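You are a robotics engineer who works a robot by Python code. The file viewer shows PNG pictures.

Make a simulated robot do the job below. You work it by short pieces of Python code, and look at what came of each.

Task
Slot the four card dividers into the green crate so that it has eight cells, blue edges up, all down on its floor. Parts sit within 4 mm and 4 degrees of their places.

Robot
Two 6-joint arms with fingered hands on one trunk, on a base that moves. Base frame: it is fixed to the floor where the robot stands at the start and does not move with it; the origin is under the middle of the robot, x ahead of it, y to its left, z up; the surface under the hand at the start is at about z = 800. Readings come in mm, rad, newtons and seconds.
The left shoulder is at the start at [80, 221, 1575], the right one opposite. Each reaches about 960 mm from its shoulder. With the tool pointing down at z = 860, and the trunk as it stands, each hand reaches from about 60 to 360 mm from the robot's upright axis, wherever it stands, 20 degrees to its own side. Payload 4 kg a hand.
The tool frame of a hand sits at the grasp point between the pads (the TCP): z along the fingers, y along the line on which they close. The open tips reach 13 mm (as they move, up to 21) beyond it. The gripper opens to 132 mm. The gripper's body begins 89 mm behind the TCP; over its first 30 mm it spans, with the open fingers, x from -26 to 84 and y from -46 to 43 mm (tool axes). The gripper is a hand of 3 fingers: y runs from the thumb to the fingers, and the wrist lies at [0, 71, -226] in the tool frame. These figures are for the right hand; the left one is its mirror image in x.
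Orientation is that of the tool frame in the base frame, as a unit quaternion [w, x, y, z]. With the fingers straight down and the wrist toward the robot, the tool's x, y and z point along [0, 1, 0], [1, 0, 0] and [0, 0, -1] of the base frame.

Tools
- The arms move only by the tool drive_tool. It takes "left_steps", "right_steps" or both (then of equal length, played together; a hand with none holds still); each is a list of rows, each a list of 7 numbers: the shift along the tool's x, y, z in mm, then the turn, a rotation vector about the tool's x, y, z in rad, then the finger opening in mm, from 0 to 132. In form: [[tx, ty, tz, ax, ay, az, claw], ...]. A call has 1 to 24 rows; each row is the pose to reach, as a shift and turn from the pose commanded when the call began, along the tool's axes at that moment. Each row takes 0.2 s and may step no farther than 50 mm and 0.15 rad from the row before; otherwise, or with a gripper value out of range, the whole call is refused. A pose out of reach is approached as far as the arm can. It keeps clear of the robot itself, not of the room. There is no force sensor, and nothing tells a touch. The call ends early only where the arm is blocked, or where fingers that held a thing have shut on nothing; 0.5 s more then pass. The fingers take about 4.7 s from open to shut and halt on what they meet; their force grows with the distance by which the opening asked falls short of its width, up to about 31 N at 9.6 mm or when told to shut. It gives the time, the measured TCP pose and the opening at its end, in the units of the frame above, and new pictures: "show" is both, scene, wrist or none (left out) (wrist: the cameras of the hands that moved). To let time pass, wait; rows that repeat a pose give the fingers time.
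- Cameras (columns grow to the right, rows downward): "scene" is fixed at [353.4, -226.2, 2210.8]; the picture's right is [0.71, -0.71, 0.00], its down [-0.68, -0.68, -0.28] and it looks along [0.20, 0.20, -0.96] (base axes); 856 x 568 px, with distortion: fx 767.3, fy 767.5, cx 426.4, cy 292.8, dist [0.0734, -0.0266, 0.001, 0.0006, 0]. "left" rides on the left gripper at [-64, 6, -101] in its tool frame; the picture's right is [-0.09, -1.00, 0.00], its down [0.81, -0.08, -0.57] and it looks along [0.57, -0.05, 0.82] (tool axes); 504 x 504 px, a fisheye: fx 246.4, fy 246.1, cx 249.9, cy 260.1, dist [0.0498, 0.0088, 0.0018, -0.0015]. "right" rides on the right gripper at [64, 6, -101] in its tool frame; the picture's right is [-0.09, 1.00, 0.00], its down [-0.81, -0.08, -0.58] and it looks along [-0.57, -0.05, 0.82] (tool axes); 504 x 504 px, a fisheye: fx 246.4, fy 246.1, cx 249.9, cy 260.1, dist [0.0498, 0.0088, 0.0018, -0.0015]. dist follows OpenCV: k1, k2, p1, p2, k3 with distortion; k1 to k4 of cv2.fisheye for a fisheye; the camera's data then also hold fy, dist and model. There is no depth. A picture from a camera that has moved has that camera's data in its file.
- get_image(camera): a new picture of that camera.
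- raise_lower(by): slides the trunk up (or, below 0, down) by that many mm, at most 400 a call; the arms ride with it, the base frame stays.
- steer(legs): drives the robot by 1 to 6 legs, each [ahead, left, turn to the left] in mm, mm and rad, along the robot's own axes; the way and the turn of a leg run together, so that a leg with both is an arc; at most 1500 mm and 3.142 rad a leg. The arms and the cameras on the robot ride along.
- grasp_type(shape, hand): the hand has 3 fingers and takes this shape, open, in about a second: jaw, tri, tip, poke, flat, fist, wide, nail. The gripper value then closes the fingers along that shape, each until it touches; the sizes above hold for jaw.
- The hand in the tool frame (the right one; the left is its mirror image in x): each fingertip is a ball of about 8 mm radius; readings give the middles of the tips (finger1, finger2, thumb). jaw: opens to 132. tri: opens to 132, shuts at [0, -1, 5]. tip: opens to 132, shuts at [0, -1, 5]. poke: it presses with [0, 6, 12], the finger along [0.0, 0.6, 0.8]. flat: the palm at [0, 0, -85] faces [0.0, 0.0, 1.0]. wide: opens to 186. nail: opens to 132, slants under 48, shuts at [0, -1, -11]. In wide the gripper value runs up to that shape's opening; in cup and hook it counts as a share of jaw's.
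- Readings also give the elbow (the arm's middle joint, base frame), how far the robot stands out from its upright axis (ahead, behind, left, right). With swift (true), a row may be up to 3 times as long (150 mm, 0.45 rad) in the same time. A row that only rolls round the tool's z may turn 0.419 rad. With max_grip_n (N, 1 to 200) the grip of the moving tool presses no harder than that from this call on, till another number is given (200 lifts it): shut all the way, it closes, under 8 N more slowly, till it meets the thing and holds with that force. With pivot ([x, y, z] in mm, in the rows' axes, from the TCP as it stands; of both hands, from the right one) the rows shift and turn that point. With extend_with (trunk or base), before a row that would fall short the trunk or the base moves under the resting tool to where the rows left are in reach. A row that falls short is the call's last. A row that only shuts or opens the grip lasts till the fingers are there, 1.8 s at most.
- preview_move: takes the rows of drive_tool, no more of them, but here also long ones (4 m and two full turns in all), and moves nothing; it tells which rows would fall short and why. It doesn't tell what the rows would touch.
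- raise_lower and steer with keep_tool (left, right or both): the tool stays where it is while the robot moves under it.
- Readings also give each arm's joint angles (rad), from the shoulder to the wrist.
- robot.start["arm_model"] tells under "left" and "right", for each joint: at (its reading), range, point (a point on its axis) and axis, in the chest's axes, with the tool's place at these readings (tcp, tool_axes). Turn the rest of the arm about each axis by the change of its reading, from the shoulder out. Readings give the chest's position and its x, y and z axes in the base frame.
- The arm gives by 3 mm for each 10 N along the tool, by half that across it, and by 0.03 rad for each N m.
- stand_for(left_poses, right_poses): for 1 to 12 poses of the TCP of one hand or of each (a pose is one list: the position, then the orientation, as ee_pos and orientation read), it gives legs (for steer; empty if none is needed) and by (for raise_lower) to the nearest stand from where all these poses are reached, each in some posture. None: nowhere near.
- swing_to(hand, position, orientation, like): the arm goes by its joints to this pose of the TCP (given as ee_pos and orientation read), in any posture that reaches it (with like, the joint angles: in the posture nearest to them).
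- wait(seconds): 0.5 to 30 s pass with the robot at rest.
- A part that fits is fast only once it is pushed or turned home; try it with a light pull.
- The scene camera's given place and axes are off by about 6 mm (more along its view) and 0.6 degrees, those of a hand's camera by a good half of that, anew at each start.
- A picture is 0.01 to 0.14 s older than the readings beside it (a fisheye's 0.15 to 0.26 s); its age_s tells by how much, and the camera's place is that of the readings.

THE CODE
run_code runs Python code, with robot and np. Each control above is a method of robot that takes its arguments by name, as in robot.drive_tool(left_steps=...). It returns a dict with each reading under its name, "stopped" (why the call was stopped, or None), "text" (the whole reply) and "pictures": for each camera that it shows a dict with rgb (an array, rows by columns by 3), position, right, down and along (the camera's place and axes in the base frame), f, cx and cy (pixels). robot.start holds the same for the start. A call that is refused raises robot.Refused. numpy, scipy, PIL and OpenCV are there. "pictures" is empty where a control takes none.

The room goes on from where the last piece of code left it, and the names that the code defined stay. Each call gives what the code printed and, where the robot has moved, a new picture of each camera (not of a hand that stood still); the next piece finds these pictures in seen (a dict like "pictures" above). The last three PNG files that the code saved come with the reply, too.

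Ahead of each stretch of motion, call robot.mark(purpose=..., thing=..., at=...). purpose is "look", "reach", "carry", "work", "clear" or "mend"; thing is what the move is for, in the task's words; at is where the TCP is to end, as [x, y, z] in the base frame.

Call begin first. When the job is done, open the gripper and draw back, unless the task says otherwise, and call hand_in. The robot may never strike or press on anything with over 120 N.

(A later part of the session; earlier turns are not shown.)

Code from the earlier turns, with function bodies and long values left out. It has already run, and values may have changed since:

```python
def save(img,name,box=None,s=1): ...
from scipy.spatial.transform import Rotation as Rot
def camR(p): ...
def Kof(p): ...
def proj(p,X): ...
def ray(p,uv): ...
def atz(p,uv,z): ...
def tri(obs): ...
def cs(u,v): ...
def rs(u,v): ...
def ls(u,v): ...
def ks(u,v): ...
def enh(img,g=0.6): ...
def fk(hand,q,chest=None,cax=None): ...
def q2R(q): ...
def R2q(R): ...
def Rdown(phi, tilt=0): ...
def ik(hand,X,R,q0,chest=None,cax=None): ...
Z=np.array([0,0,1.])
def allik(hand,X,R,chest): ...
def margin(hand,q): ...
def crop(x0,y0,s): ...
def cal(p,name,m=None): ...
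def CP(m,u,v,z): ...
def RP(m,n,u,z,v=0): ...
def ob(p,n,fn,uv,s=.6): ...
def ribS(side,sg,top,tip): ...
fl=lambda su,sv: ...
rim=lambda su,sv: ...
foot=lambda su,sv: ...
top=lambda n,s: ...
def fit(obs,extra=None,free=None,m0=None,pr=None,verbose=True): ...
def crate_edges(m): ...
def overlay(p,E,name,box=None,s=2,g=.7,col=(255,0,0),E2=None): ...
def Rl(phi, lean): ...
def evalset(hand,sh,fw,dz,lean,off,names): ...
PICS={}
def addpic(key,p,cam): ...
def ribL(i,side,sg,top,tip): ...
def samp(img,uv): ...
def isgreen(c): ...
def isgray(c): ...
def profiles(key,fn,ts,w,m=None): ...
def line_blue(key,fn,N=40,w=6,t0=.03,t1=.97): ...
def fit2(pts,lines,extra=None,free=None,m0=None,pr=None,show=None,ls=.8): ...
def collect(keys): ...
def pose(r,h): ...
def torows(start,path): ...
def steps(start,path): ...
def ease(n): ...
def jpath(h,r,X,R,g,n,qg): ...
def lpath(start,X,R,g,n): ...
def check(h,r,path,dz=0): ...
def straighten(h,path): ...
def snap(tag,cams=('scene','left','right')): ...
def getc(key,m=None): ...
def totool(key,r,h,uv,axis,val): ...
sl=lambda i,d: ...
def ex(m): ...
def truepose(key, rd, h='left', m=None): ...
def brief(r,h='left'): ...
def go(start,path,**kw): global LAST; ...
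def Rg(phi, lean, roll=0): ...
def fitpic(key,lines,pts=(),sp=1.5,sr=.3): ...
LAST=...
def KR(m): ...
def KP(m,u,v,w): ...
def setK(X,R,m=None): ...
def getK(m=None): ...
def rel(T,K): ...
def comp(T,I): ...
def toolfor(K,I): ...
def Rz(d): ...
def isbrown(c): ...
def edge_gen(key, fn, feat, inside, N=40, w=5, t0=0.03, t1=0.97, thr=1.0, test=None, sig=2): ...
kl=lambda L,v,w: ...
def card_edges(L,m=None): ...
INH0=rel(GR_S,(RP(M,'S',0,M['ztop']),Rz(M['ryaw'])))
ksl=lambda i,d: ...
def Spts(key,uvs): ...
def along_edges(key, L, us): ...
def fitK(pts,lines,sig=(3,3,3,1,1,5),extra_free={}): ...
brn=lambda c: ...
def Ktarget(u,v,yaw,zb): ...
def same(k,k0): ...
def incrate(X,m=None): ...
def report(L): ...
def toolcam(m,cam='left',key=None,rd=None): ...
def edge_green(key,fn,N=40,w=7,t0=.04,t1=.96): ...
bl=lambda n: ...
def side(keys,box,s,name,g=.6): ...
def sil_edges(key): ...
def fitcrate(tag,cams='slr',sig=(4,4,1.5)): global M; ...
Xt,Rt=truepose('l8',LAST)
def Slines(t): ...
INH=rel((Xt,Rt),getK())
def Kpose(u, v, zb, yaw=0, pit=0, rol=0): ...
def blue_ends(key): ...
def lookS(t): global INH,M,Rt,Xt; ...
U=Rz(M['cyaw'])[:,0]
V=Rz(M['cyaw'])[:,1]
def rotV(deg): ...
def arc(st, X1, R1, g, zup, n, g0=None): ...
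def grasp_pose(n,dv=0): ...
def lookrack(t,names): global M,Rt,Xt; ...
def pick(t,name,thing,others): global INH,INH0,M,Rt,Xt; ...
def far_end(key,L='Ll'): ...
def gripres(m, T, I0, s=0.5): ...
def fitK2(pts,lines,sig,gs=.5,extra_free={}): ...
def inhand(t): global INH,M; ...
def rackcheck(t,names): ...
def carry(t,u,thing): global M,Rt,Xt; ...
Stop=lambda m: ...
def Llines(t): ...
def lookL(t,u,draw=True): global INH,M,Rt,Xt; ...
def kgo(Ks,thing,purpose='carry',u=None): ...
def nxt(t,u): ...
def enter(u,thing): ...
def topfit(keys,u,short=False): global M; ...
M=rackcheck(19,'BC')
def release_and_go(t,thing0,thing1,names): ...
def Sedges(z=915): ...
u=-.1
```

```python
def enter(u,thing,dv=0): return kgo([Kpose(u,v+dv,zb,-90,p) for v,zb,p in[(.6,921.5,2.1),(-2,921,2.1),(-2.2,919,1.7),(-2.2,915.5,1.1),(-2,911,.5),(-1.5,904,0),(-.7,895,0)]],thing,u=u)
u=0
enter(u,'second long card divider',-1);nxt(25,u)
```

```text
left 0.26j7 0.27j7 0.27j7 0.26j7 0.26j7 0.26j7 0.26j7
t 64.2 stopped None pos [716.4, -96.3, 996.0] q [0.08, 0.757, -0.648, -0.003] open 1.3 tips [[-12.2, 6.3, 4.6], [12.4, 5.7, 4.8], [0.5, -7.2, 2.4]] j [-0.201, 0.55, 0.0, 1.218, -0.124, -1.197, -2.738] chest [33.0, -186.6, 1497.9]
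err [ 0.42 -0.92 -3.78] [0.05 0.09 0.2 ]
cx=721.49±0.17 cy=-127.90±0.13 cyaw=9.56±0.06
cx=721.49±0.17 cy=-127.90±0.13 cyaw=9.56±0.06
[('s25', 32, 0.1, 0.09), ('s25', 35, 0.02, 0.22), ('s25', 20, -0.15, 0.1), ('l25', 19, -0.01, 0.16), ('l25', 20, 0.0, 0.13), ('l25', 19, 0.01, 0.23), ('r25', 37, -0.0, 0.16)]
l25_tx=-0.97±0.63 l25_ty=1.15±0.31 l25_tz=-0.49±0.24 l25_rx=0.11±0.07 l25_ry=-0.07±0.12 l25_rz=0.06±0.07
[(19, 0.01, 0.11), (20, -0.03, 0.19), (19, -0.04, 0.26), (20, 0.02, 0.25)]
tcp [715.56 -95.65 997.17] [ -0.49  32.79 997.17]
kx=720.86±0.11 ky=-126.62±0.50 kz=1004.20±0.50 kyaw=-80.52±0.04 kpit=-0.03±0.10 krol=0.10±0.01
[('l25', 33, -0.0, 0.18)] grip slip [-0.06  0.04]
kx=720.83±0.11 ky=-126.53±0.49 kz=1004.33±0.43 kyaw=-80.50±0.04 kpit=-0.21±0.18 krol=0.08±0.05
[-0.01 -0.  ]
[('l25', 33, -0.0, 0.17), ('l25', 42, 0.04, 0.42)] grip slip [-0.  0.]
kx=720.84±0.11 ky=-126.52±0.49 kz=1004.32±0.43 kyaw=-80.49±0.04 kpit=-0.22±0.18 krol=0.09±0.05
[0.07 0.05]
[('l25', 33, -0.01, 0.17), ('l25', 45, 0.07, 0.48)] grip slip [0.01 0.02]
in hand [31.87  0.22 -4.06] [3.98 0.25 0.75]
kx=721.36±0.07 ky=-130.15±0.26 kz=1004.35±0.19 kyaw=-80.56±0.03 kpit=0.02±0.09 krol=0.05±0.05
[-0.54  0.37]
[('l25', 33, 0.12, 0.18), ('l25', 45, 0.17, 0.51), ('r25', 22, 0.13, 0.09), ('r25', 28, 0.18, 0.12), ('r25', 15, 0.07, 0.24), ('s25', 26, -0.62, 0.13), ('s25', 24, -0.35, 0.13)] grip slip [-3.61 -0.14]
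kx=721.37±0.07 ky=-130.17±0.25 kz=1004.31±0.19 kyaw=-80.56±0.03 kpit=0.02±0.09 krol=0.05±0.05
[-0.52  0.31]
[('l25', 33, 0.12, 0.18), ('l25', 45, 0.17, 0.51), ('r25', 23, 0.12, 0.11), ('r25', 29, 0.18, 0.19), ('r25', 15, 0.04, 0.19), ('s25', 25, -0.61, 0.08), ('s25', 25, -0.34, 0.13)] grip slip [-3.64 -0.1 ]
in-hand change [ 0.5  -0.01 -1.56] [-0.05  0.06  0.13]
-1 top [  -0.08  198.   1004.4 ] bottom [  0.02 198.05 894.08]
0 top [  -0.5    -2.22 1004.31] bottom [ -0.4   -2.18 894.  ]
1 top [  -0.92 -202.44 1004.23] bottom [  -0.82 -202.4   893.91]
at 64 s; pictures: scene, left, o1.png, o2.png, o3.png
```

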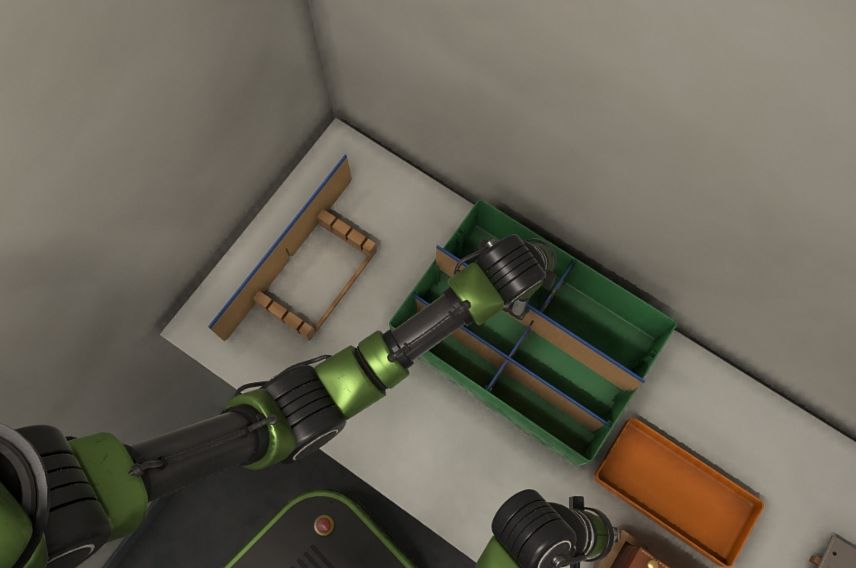

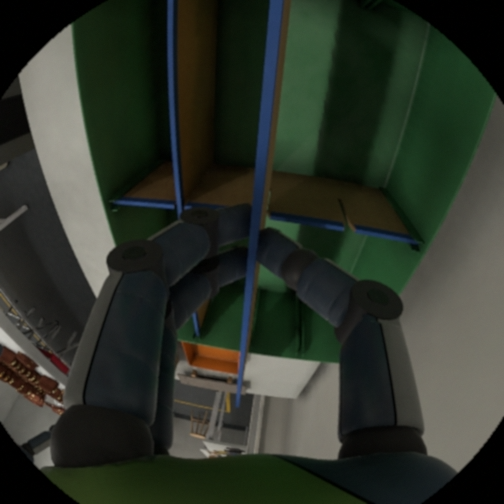

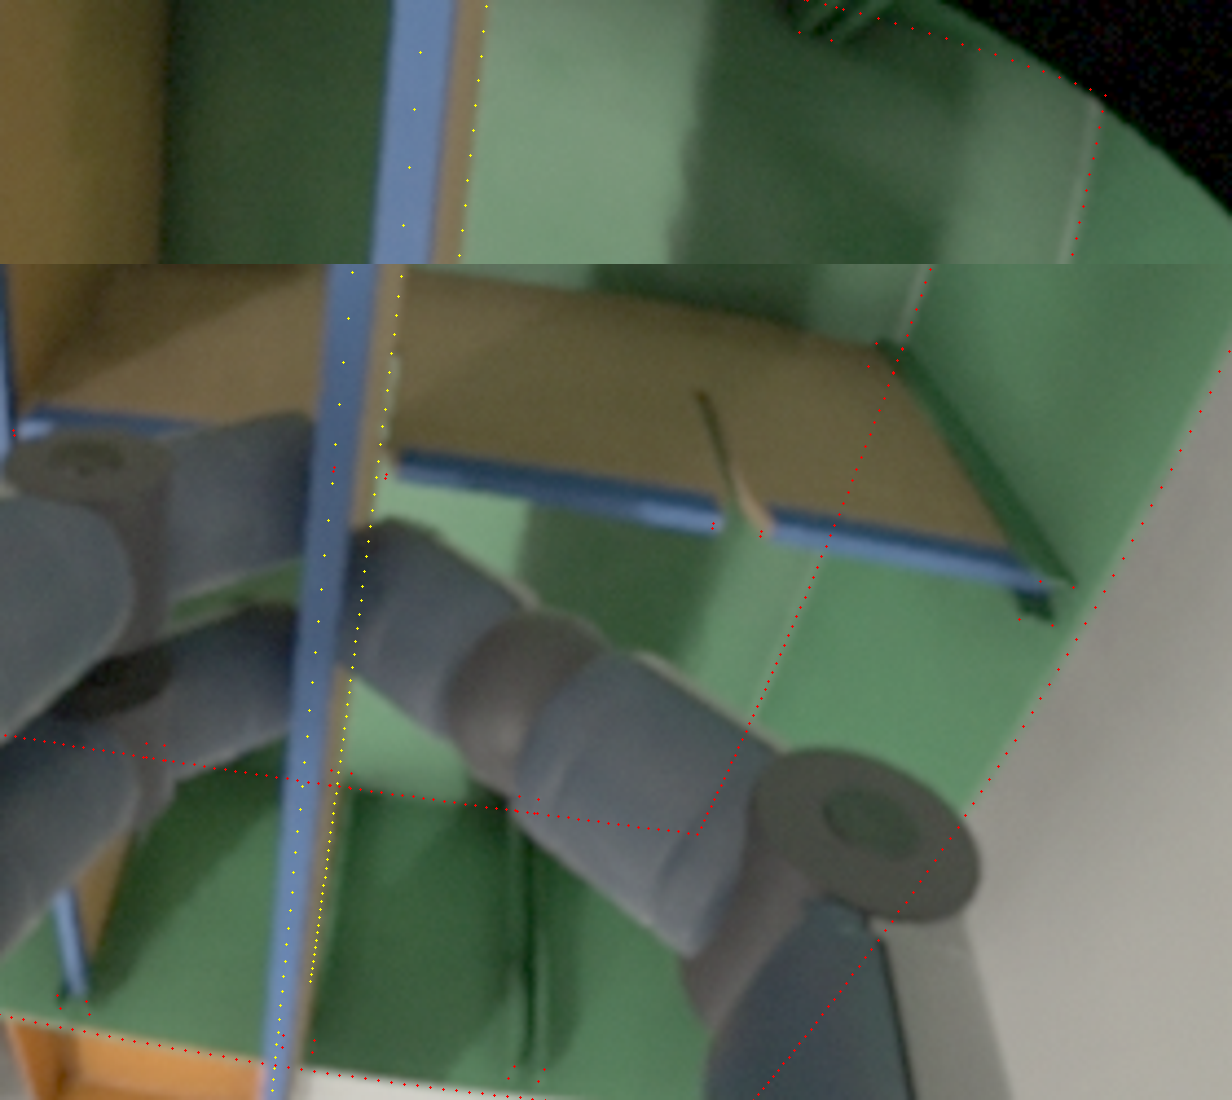

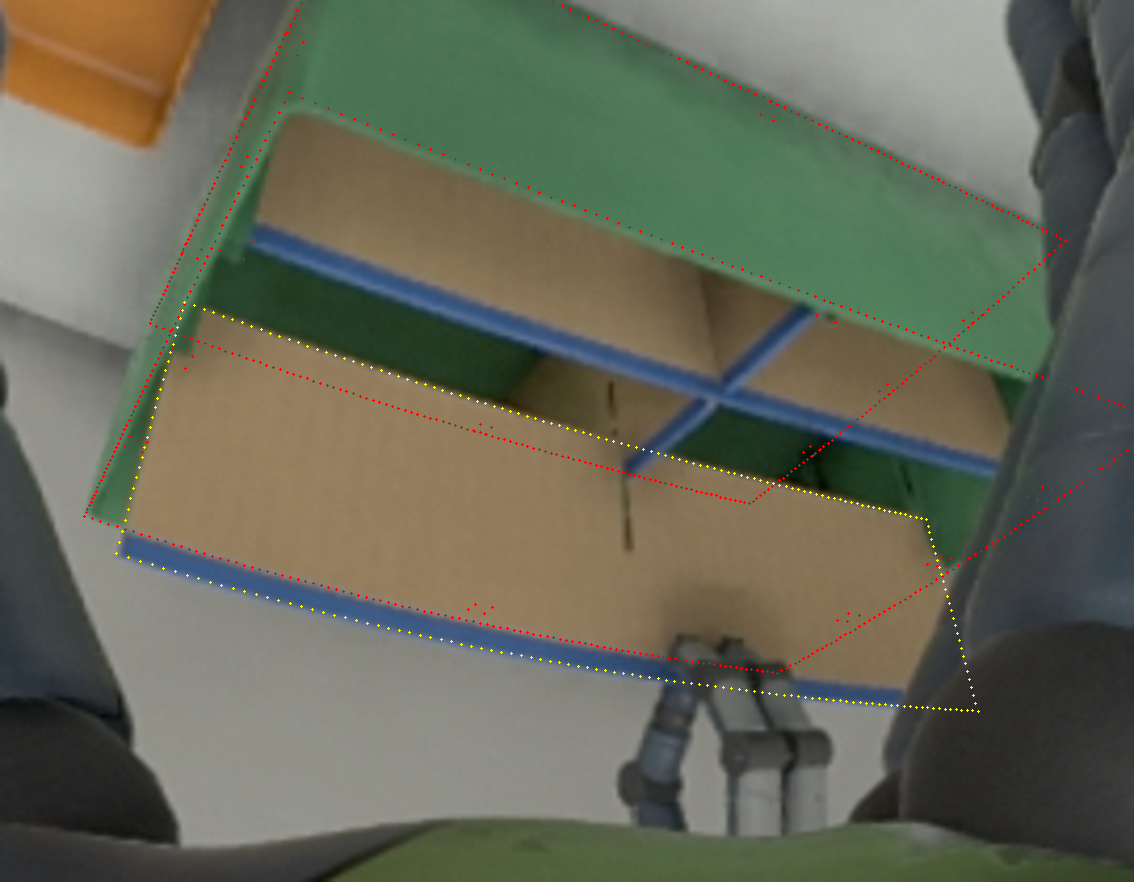

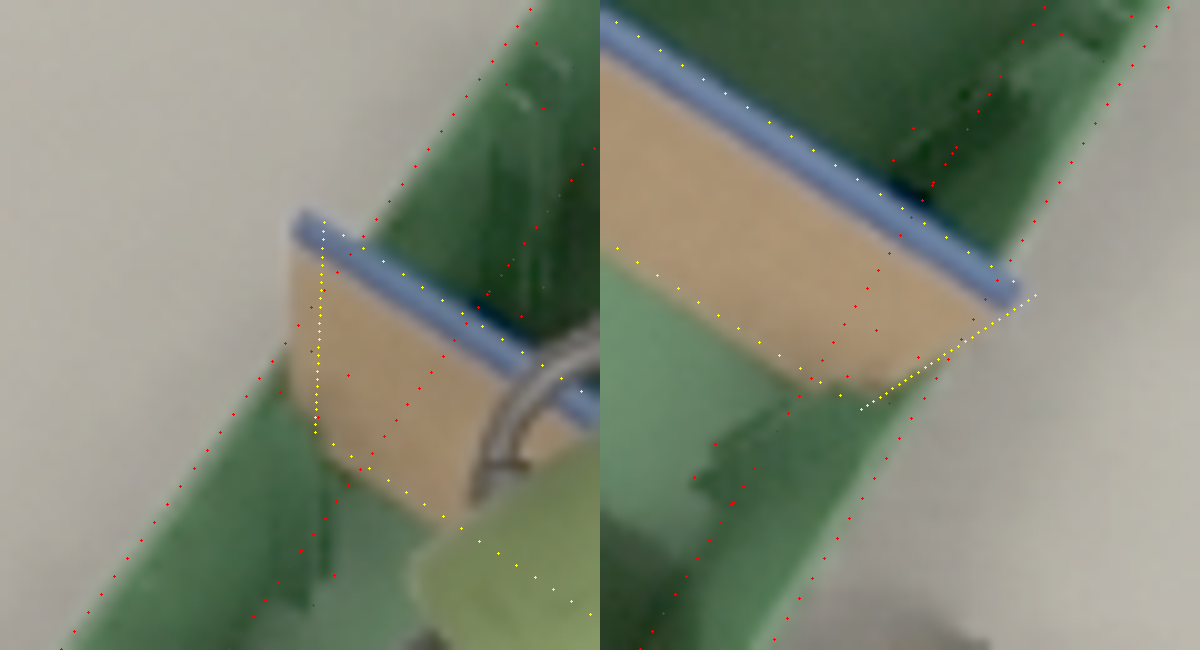

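```python
u=-.1
kgo([Kpose(u,-1.8,zb,-90,0) for zb in(888,878,867,857,846,833,821,812,806,803)],'second long card divider',u=u)
snap(26);same('r26','r25')
def seated(t,u):
    global M,Xt,Rt
    fitcrate(t);k=f'l{t}';Xt,Rt=truepose(k,LAST);print('tcp',Xt,incrate(Xt))
    topfit([f's{t}',f'r{t}'],u)
    overlay(getc(f'r{t}'),Sedges(),'o2.png',(130,250,400,460),4.2,E2=[(CP(M,uu,200,915),CP(M,uu,-200,915)) for uu in(-72.5,-.5,71.5) if uu<u+5])
seated(26,0)
```

```text
left 0.26j7 0.27j7 0.27j7 0.28j7 0.28j7 0.29j7 0.29j7 0.30j7 0.30j7 0.30j7
t 66.7 stopped None pos [716.6, -95.2, 907.9] q [0.079, 0.758, -0.648, -0.003] open 1.3 tips [[-12.2, 6.3, 4.6], [12.4, 5.7, 4.8], [0.5, -7.2, 2.4]] j [-0.197, 0.571, 0.0, 0.92, -0.143, -0.922, -2.697] chest [30.7, -186.0, 1499.2]
err [ 0.79 -0.02  1.74] [ 0.11 -0.02 -0.02]
cx=721.46±0.18 cy=-127.94±0.12 cyaw=9.54±0.06
cx=721.46±0.18 cy=-127.94±0.12 cyaw=9.54±0.06
[('s26', 37, 0.11, 0.07), ('s26', 33, -0.02, 0.23), ('s26', 26, -0.13, 0.11), ('l26', 9, -0.01, 0.05), ('l26', 26, -0.01, 0.12), ('r26', 31, -0.29, 0.74), ('r26', 16, -0.09, 0.08), ('r26', 37, 0.05, 0.17)]
tcp [715.76 -95.43 906.95] [ -0.23  33.   906.95]

q1=-0.08±0.64 q2=0.17±0.40 z1=916.24±0.72 z2=916.09±0.51
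[('s26', 31, -0.0, 0.07), ('r26', 38, -0.01, 0.35)]
at 67 s; pictures: scene, left, o2.png
```

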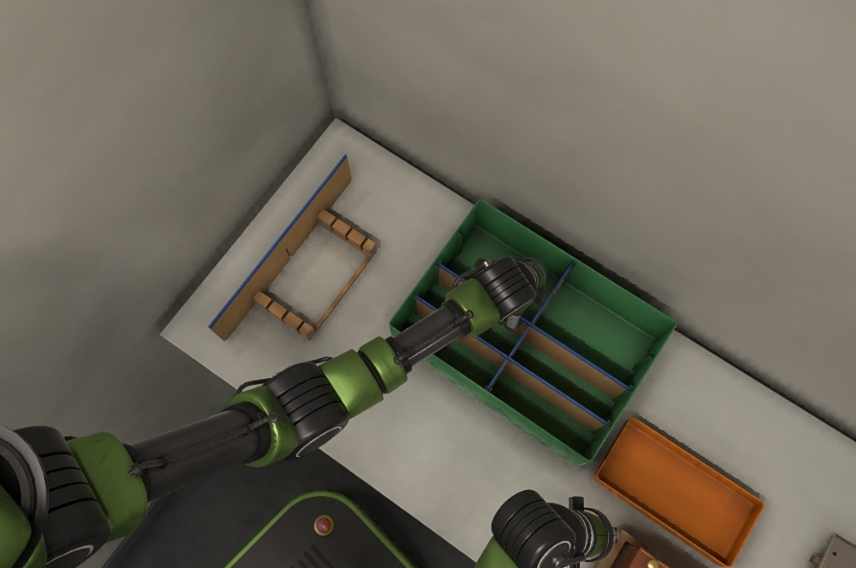

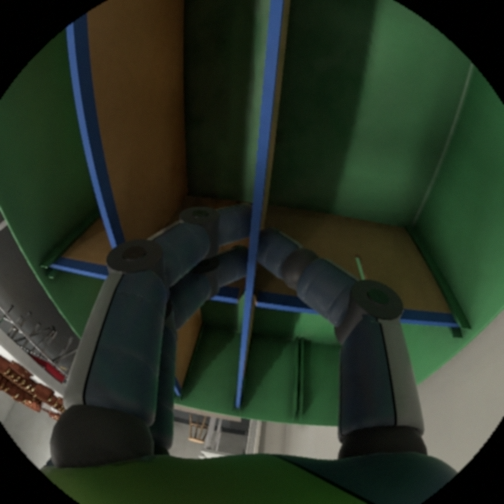

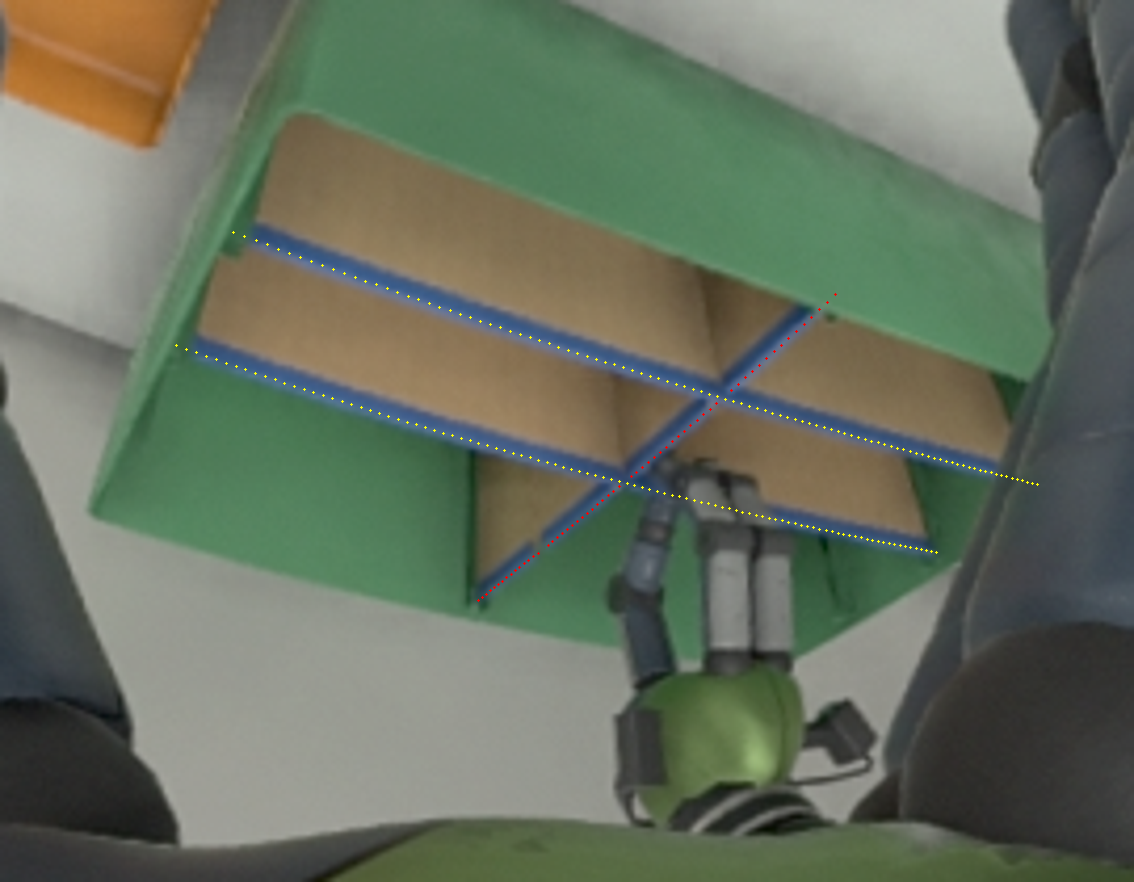

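```python
M=rackcheck(26,'C')
XG,RG=grasp_pose('C',-.5)
assert steps((Xt+Z*28,Rt),arc((Xt+Z*28,Rt),XG+Z*30,RG,12,990,16))[1]<.15
release_and_go(27,'second long card divider','third long card divider','C')
```

```text
Cy=304.58±0.24
moved {'Cy': 0.55}
t 68.5 stopped None pos [717.4, -94.9, 934.8] q [0.08, 0.758, -0.648, -0.003] open 13.0 tips [[-12.3, 13.0, 4.6], [12.7, 13.6, 4.6], [-0.3, -14.3, 3.6]] j [-0.197, 0.552, 0.0, 1.033, -0.134, -1.016, -2.714] chest [31.9, -186.8, 1500.3]
err [ 1.64  0.53 -0.15] [-0.1   0.12  0.03]
left 0.31j7 0.36j7 0.41j7 0.47j7 0.54j7 0.60j7 0.63j6 0.59j6 0.56j6 0.53j6 0.51j6 0.49j6 0.48j6 0.48j6 0.48j6 0.50j6
t 72.1 stopped None pos [490.6, 300.7, 945.3] q [0.027, 0.995, 0.088, 0.044] open 13.6 tips [[-12.3, 13.0, 4.6], [12.7, 13.6, 4.6], [-0.3, -14.3, 3.6]] j [0.506, 0.122, 0.0, 1.686, -0.572, -1.513, -1.925] chest [30.8, -184.3, 1500.4]
err [ 0.31  2.13 -0.62] [-0.02 -0.24 -0.03]
l27_tx=-1.86±0.47 l27_ty=0.48±1.05 l27_tz=-0.33±1.04 l27_rx=-0.09±0.15 l27_ry=-0.76±0.15 l27_rz=-0.01±0.11
[(27, 0.02, 0.14), (15, 0.05, 0.1)]
l27_tx=-1.83±0.45 l27_ty=0.42±1.01 l27_tz=-0.33±1.04 l27_rx=-0.08±0.15 l27_ry=-0.78±0.14 l27_rz=-0.01±0.11
[(27, 0.02, 0.13), (17, 0.04, 0.08)]
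tcp [493.12 297.6  946.79] to grasp [ -2.62   1.45 -30.87] [ 0.67  0.16 -0.52]
at 72 s; pictures: scene, left, o1.png
```

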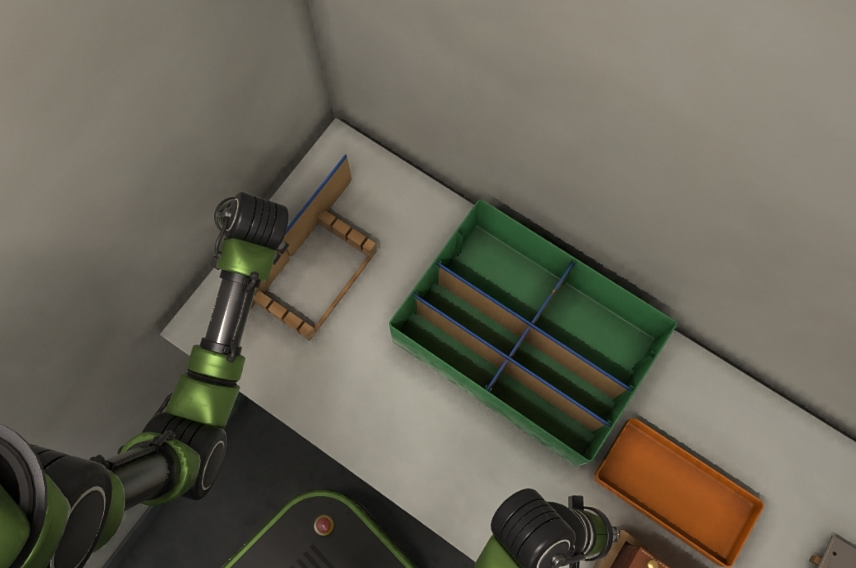

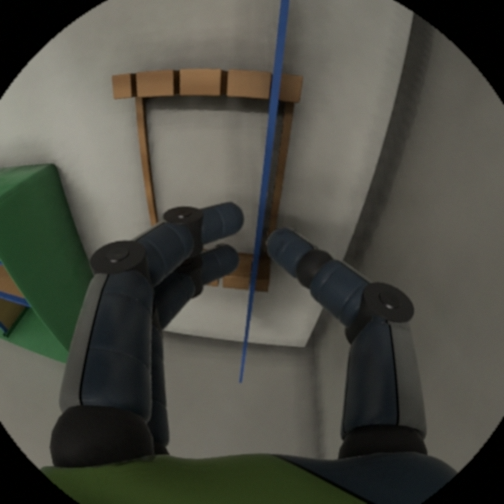

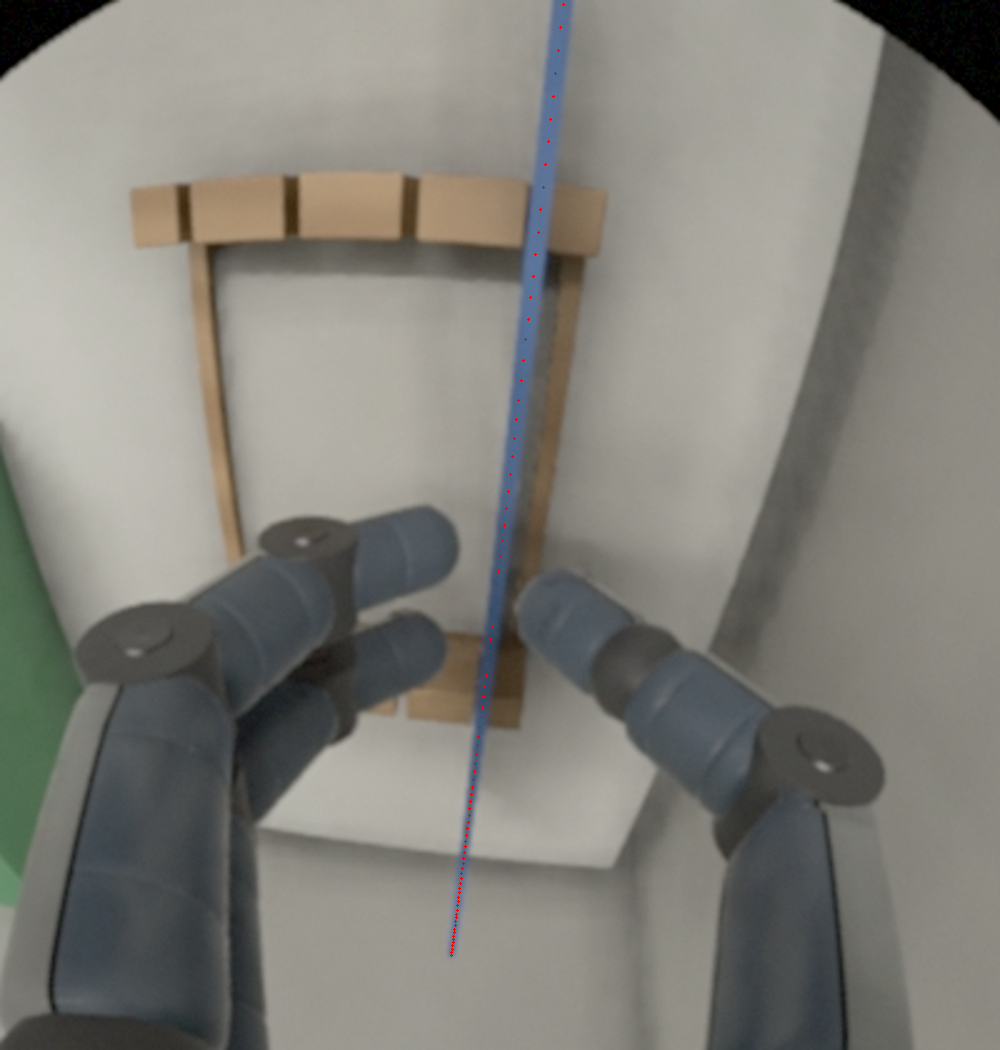

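```python
M=rackcheck(27,'C')
XG,RG=grasp_pose('C',-min(1.8,max(0,(M['Cy']-304)*.5)))
for a_ in 'tr':
    for x in 'xyz': M[f'l27_{a_}{x}']=0.
lookrack(27,'C')
assert np.linalg.norm(Xt-pose(LAST,'left')[0])<3
pick(28,'C','third long card divider','')
```

```text
Cy=304.54±0.43
moved {'Cy': -0.04}
l27_tx=-1.90±0.47 l27_ty=0.48±1.05 l27_tz=-0.33±1.04 l27_rx=-0.09±0.15 l27_ry=-0.76±0.15 l27_rz=-0.01±0.11
[(27, 0.02, 0.14), (15, 0.05, 0.1)]
l27_tx=-1.87±0.45 l27_ty=0.42±1.01 l27_tz=-0.33±1.04 l27_rx=-0.08±0.15 l27_ry=-0.78±0.14 l27_rz=-0.01±0.11
[(27, 0.02, 0.13), (17, 0.04, 0.09)]
tcp [493.13 297.56 946.79] to grasp [ -2.63   1.67 -30.87] [ 0.67  0.16 -0.52]
Traceback (most recent call last):
  File "code49", line 7, in <module>
    assert np.linalg.norm(Xt-pose(LAST,'left')[0])<3
           ^^^^^^^^^^^^^^^^^^^^^^^^^^^^^^^^^^^^^^^^^
AssertionError
at 72 s; pictures: o1.png
```

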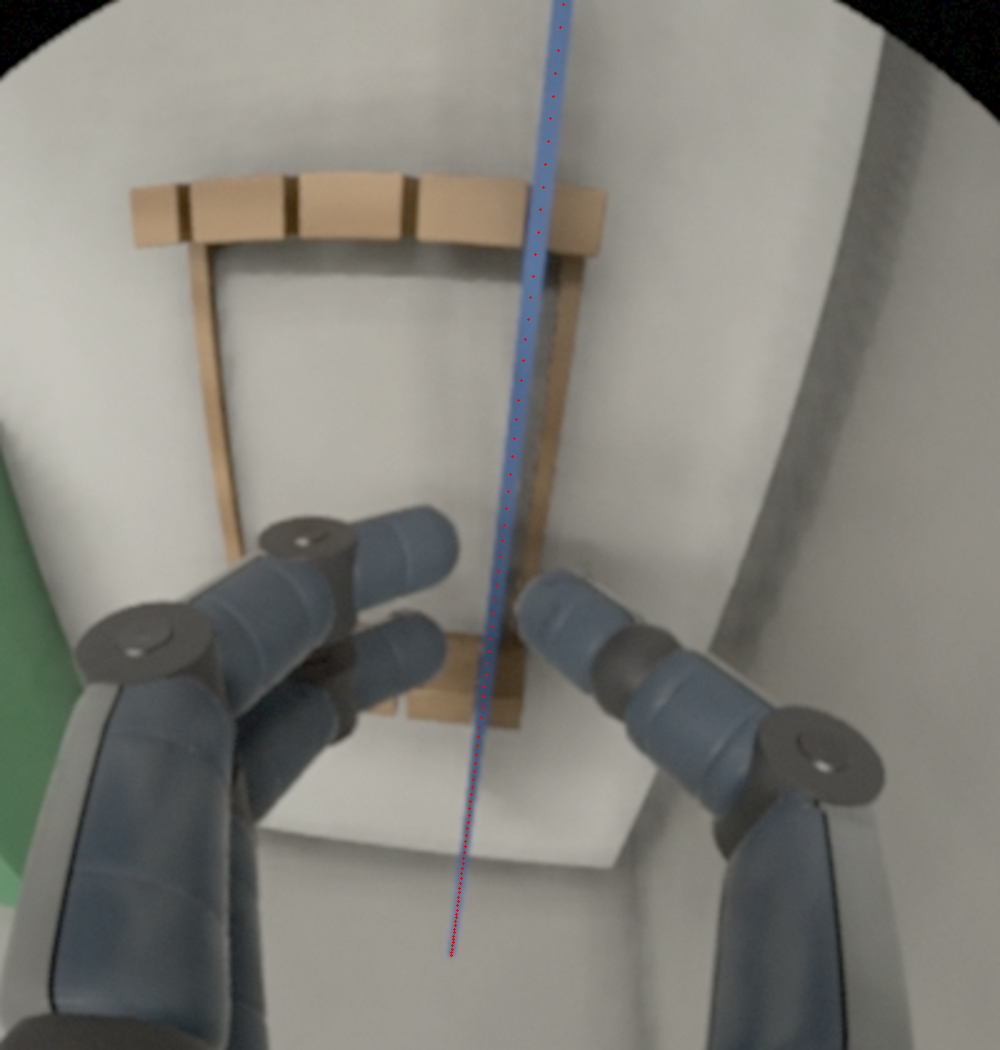

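```python
r=robot.wait(seconds=.5);LAST=r;brief(r)
old=PICS['l27'][0]
snap(27);same('r27','r26');print(old['position'],PICS['l27'][0]['position'],old['age_s'],PICS['l27'][0]['age_s'])
M=rackcheck(27,'C');lookrack(27,'C')
side(['s3','s20','s26','s27'],(300,145,360,215),5,'o2.png')
```

```text
t 72.6 stopped None pos [490.5, 300.6, 945.4] q [0.026, 0.995, 0.088, 0.044] open 13.6 tips [[-12.3, 13.0, 4.6], [12.7, 13.6, 4.6], [-0.3, -14.3, 3.6]] j [0.506, 0.122, 0.0, 1.686, -0.574, -1.511, -1.923] chest [30.6, -184.5, 1500.4]
[ 420.6  288.3 1041.7] [ 420.5  288.  1041.7] 0.245 0.254
Cy=304.55±0.50
moved {'Cy': 0.0}
l27_tx=-0.49±0.33 l27_ty=-0.19±0.88 l27_tz=0.09±0.96 l27_rx=0.02±0.13 l27_ry=0.03±0.10 l27_rz=-0.05±0.09
[(28, -0.01, 0.11), (15, -0.01, 0.1)]
l27_tx=-0.49±0.33 l27_ty=-0.19±0.88 l27_tz=0.09±0.96 l27_rx=0.02±0.13 l27_ry=0.03±0.10 l27_rz=-0.05±0.09
[(28, -0.01, 0.11), (15, -0.01, 0.09)]
tcp [491.86 300.15 945.74] to grasp [ -1.83  -1.09 -29.82] [-0.06  0.33 -0.06]
at 73 s; pictures: scene, o1.png, o2.png
```

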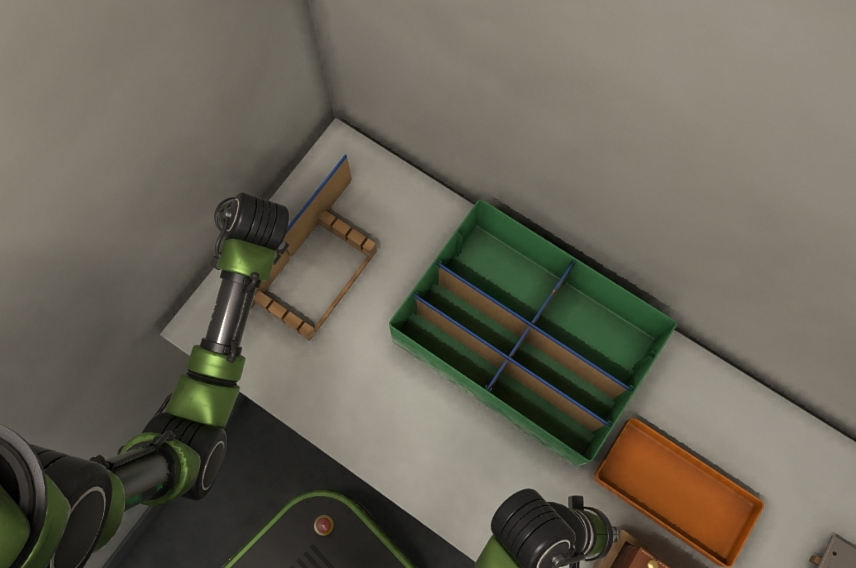

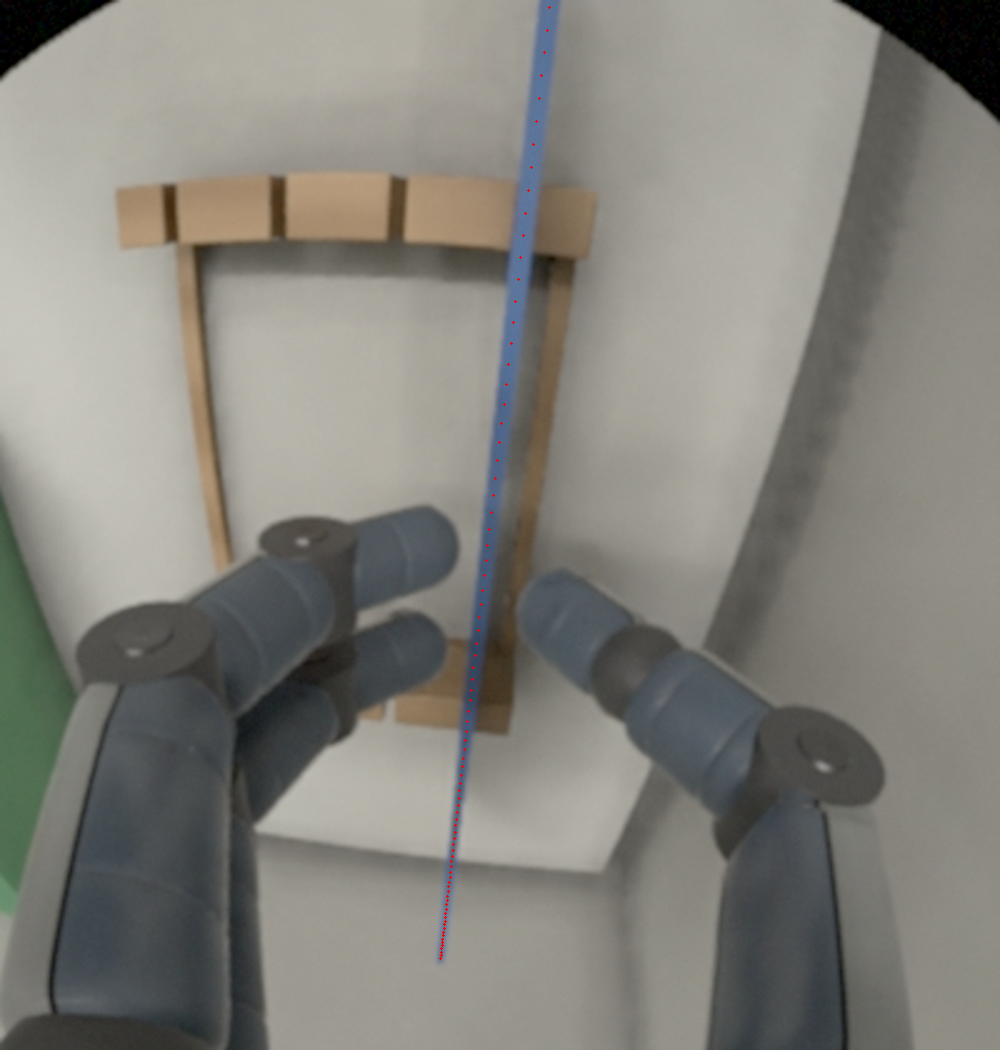

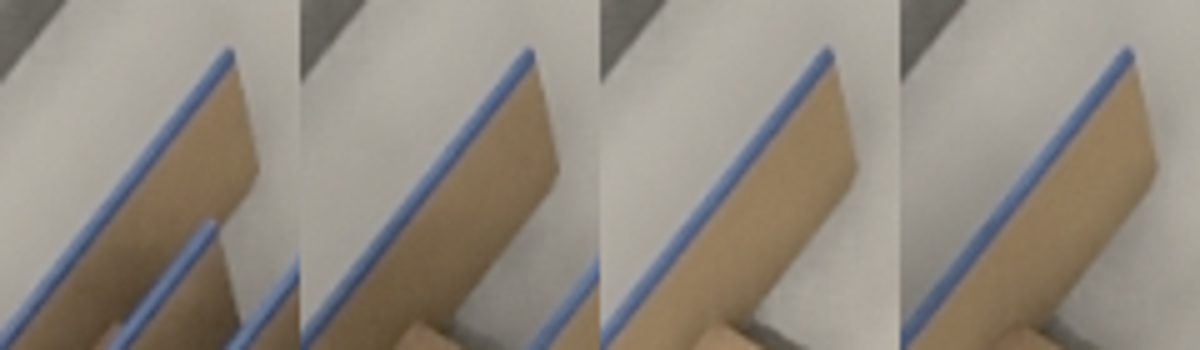

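```python
pick(28,'C','third long card divider','')
```

```text
t 75.2 stopped None pos [489.4, 298.4, 916.0] q [0.027, 0.994, 0.091, 0.049] open 1.5 tips [[-11.7, 5.3, 3.2], [11.7, 7.6, 4.7], [0.1, -6.5, 1.7]] j [0.506, 0.105, 0.0, 1.62, -0.574, -1.44, -1.868] chest [30.7, -184.6, 1500.4]
err [-0.85 -0.36  0.08] [-0.06  0.34 -0.36]
l28_tx=0.02±0.80 l28_ty=-0.18±0.73 l28_tz=0.13±0.77 l28_rx=0.03±0.11 l28_ry=0.02±0.11 l28_rz=0.02±0.11
[(15, -0.02, 0.09)]
tcp [488.66 297.83 916.49] [490.25 298.76 915.92]
t 77.2 stopped None pos [488.5, 298.2, 1051.4] q [0.027, 0.994, 0.091, 0.049] open 1.8 tips [[-11.7, 5.3, 3.2], [11.7, 7.6, 4.7], [0.1, -6.5, 1.7]] j [0.506, 0.187, 0.0, 1.92, -0.581, -1.759, -2.073] chest [30.8, -184.4, 1500.4]
err [-0.16  0.37  0.91] [ 0.06  0.1  -0.07]
l29_tx=-0.00±0.80 l29_ty=0.01±0.69 l29_tz=-0.00±0.79 l29_rx=-0.00±0.10 l29_ry=-0.00±0.12 l29_rz=-0.01±0.10
[(25, 0.0, 0.1)]
tcp [ 489.01  298.6  1050.22]
at 77 s; pictures: scene, left, o1.png, o2.png, o3.png
```

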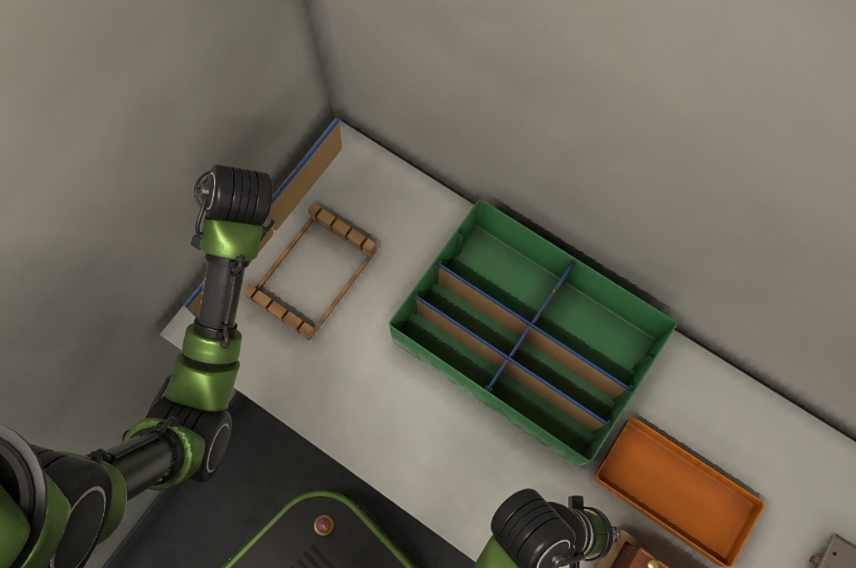

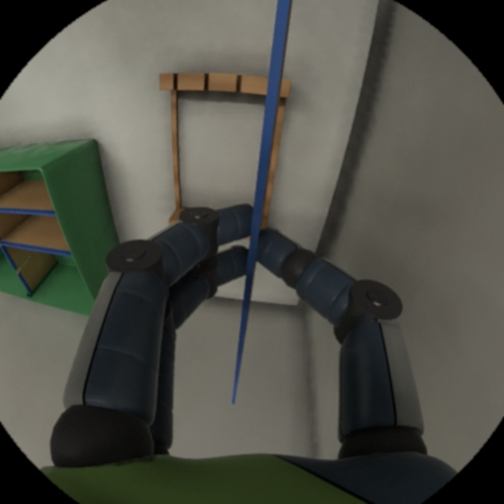

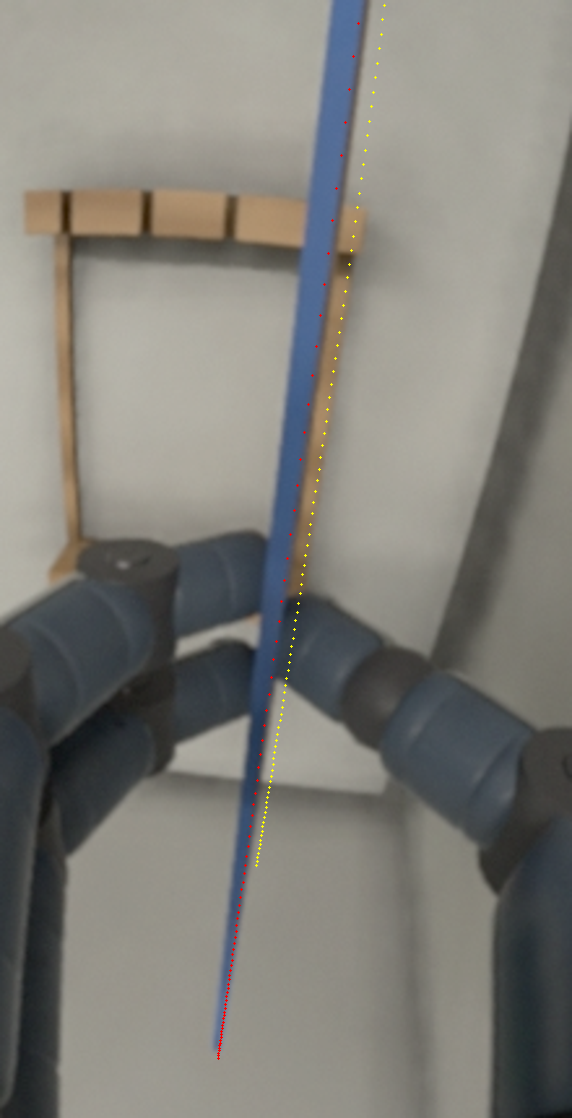

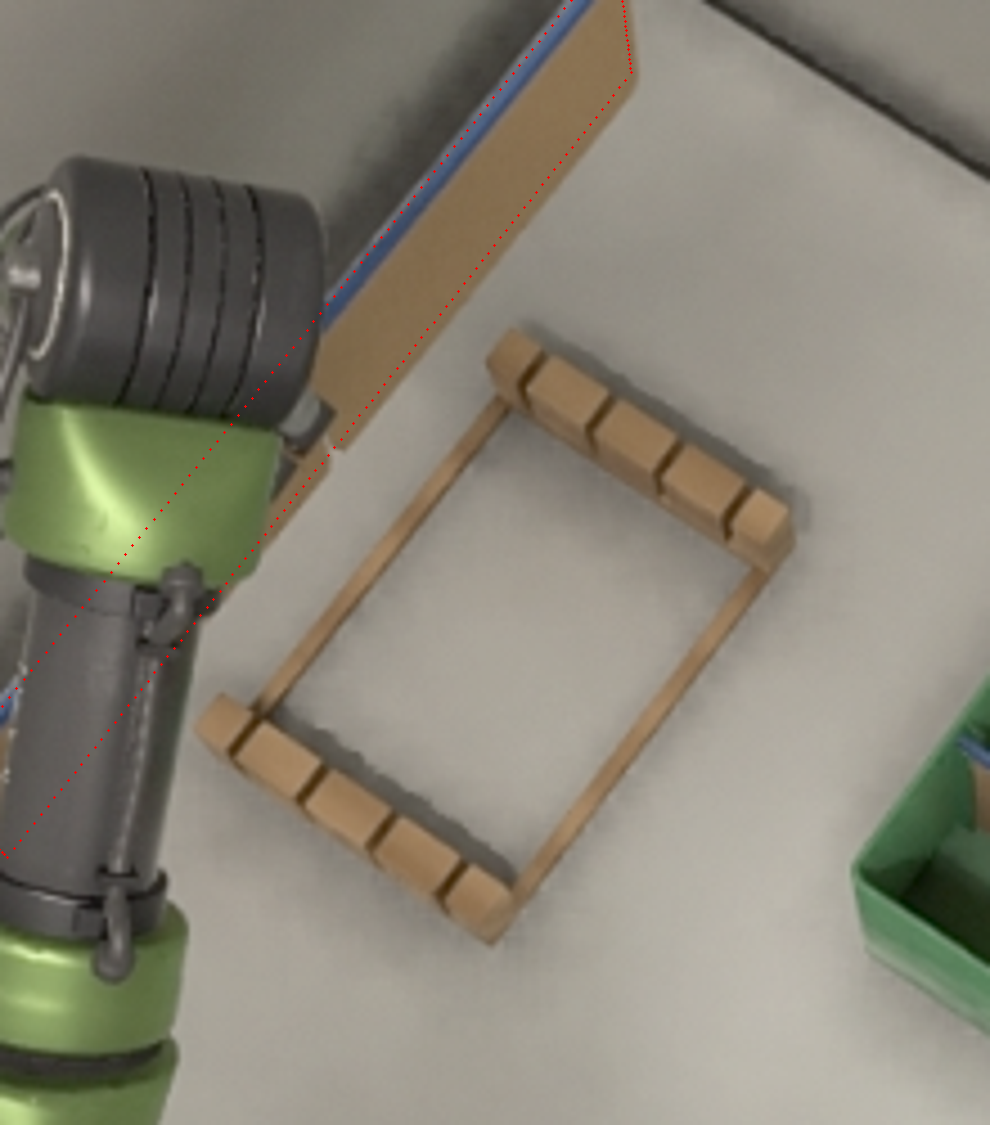

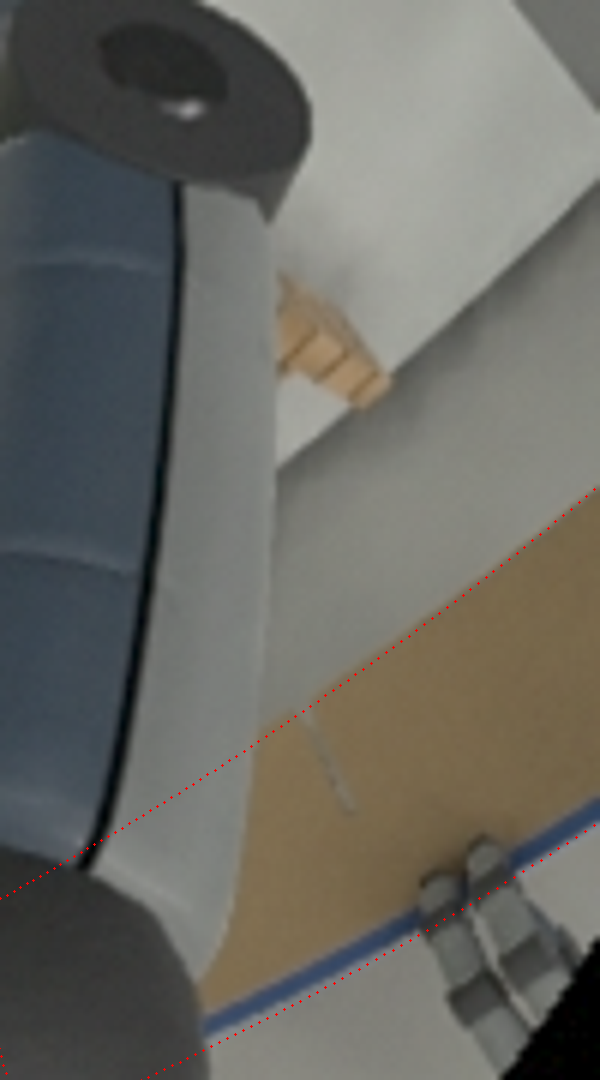

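```python
print('table far edge U',atz(getc('s29'),[(337,119),(420,168),(856,442)],801.5)@U,'left edge V',atz(getc('s3'),[(162,335),(337,119)],801.5)@V)
def inhand(t):
    global M,INH
    k=f'l{t}';M=fitK2([],[line_blue(k,kl('Ll',0,0),w=16)],(3,3,3,1,.1,.01))
    kp=[(k,lambda m:KP(m,m['Ll'],0,0),far_end(k),.4)]
    M['so']=0.
    sh=lambda f:(lambda m:tuple(x+KR(m)[:,1]*m['so'] for x in f(m)))
    for w in(5,4):
        L=[line_blue(k,kl('Ll',0,0),w=14)]
        Ls_=[line_blue(f's{t}',sh(kl('Ll',0,-3)),w=5),edge_gen(f's{t}',sh(kl('Ll',-1,'b')),lambda c:c[:,0]-c[:,1],Z,N=50,w=w,t0=.06,t1=.94,thr=.5,test=lambda i,o:isbrown(i) and (isgray(o) or isgreen(o)))]
        M=fitK2(kp,L+[l for l in Ls_ if l],(3,3,3,1,3,4),extra_free={'so':(0,3)})
    INH=rel((Xt,Rt),getK());print('in hand',INH[0],np.degrees(Rot.from_matrix(INH0[1].T@INH[1]).as_rotvec()));return kp,L
setK(*comp((Xt,Rt),INH0));M['krol']+=2.2;inhand(29)
overlay(getc('l29'),[kl('Ll',0,0)(M),kl('Ll',1,0)(M)],'o1.png',(250,0,310,110),10,E2=[kl('Ll',1,'b')(M)])
X,R=toolfor(Kpose(71,2,M['zr']+13,-90,1.5),INH);path=lpath((Xt,Rt),X,R,0,18)
ends=np.array([[(lambda K:K[0]+K[1]@[s*201,0,0])(comp(p[:2],INH)) for s in(1,-1)] for p in path]);print('max U',(ends@U).max(),'max V',(ends@V).max())
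```

```text
table far edge U [862.96 870.11 869.71] left edge V [319.35 322.71]
kx=521.72±0.49 ky=304.01±0.11 kz=1056.21±0.50 kyaw=10.05±0.04 kpit=-0.09±0.10 krol=2.26±0.01
[('l29', 30, -0.01, 0.2)] grip slip [0. 0.]
kx=521.92±0.49 ky=304.04±0.11 kz=1055.77±0.42 kyaw=10.06±0.04 kpit=0.88±0.15 krol=3.04±0.17 so=0.58±0.29
[-0.03 -0.19]
[('l29', 30, -0.0, 0.2), ('s29', 21, 0.0, 0.08), ('s29', 31, 0.04, 0.38)] grip slip [-0.02 -0.11]
kx=521.91±0.49 ky=304.05±0.11 kz=1055.73±0.41 kyaw=10.06±0.04 kpit=0.85±0.15 krol=3.03±0.17 so=0.58±0.29
[-0.  -0.1]
[('l29', 31, -0.0, 0.22), ('s29', 21, 0.0, 0.08), ('s29', 31, 0.0, 0.2)] grip slip [-0.01 -0.06]
in hand [33.7   0.87 -2.36] [2.97 0.94 0.  ]
max U 813.8320058280277 max V 205.87567383218843
at 77 s; pictures: o1.png
```

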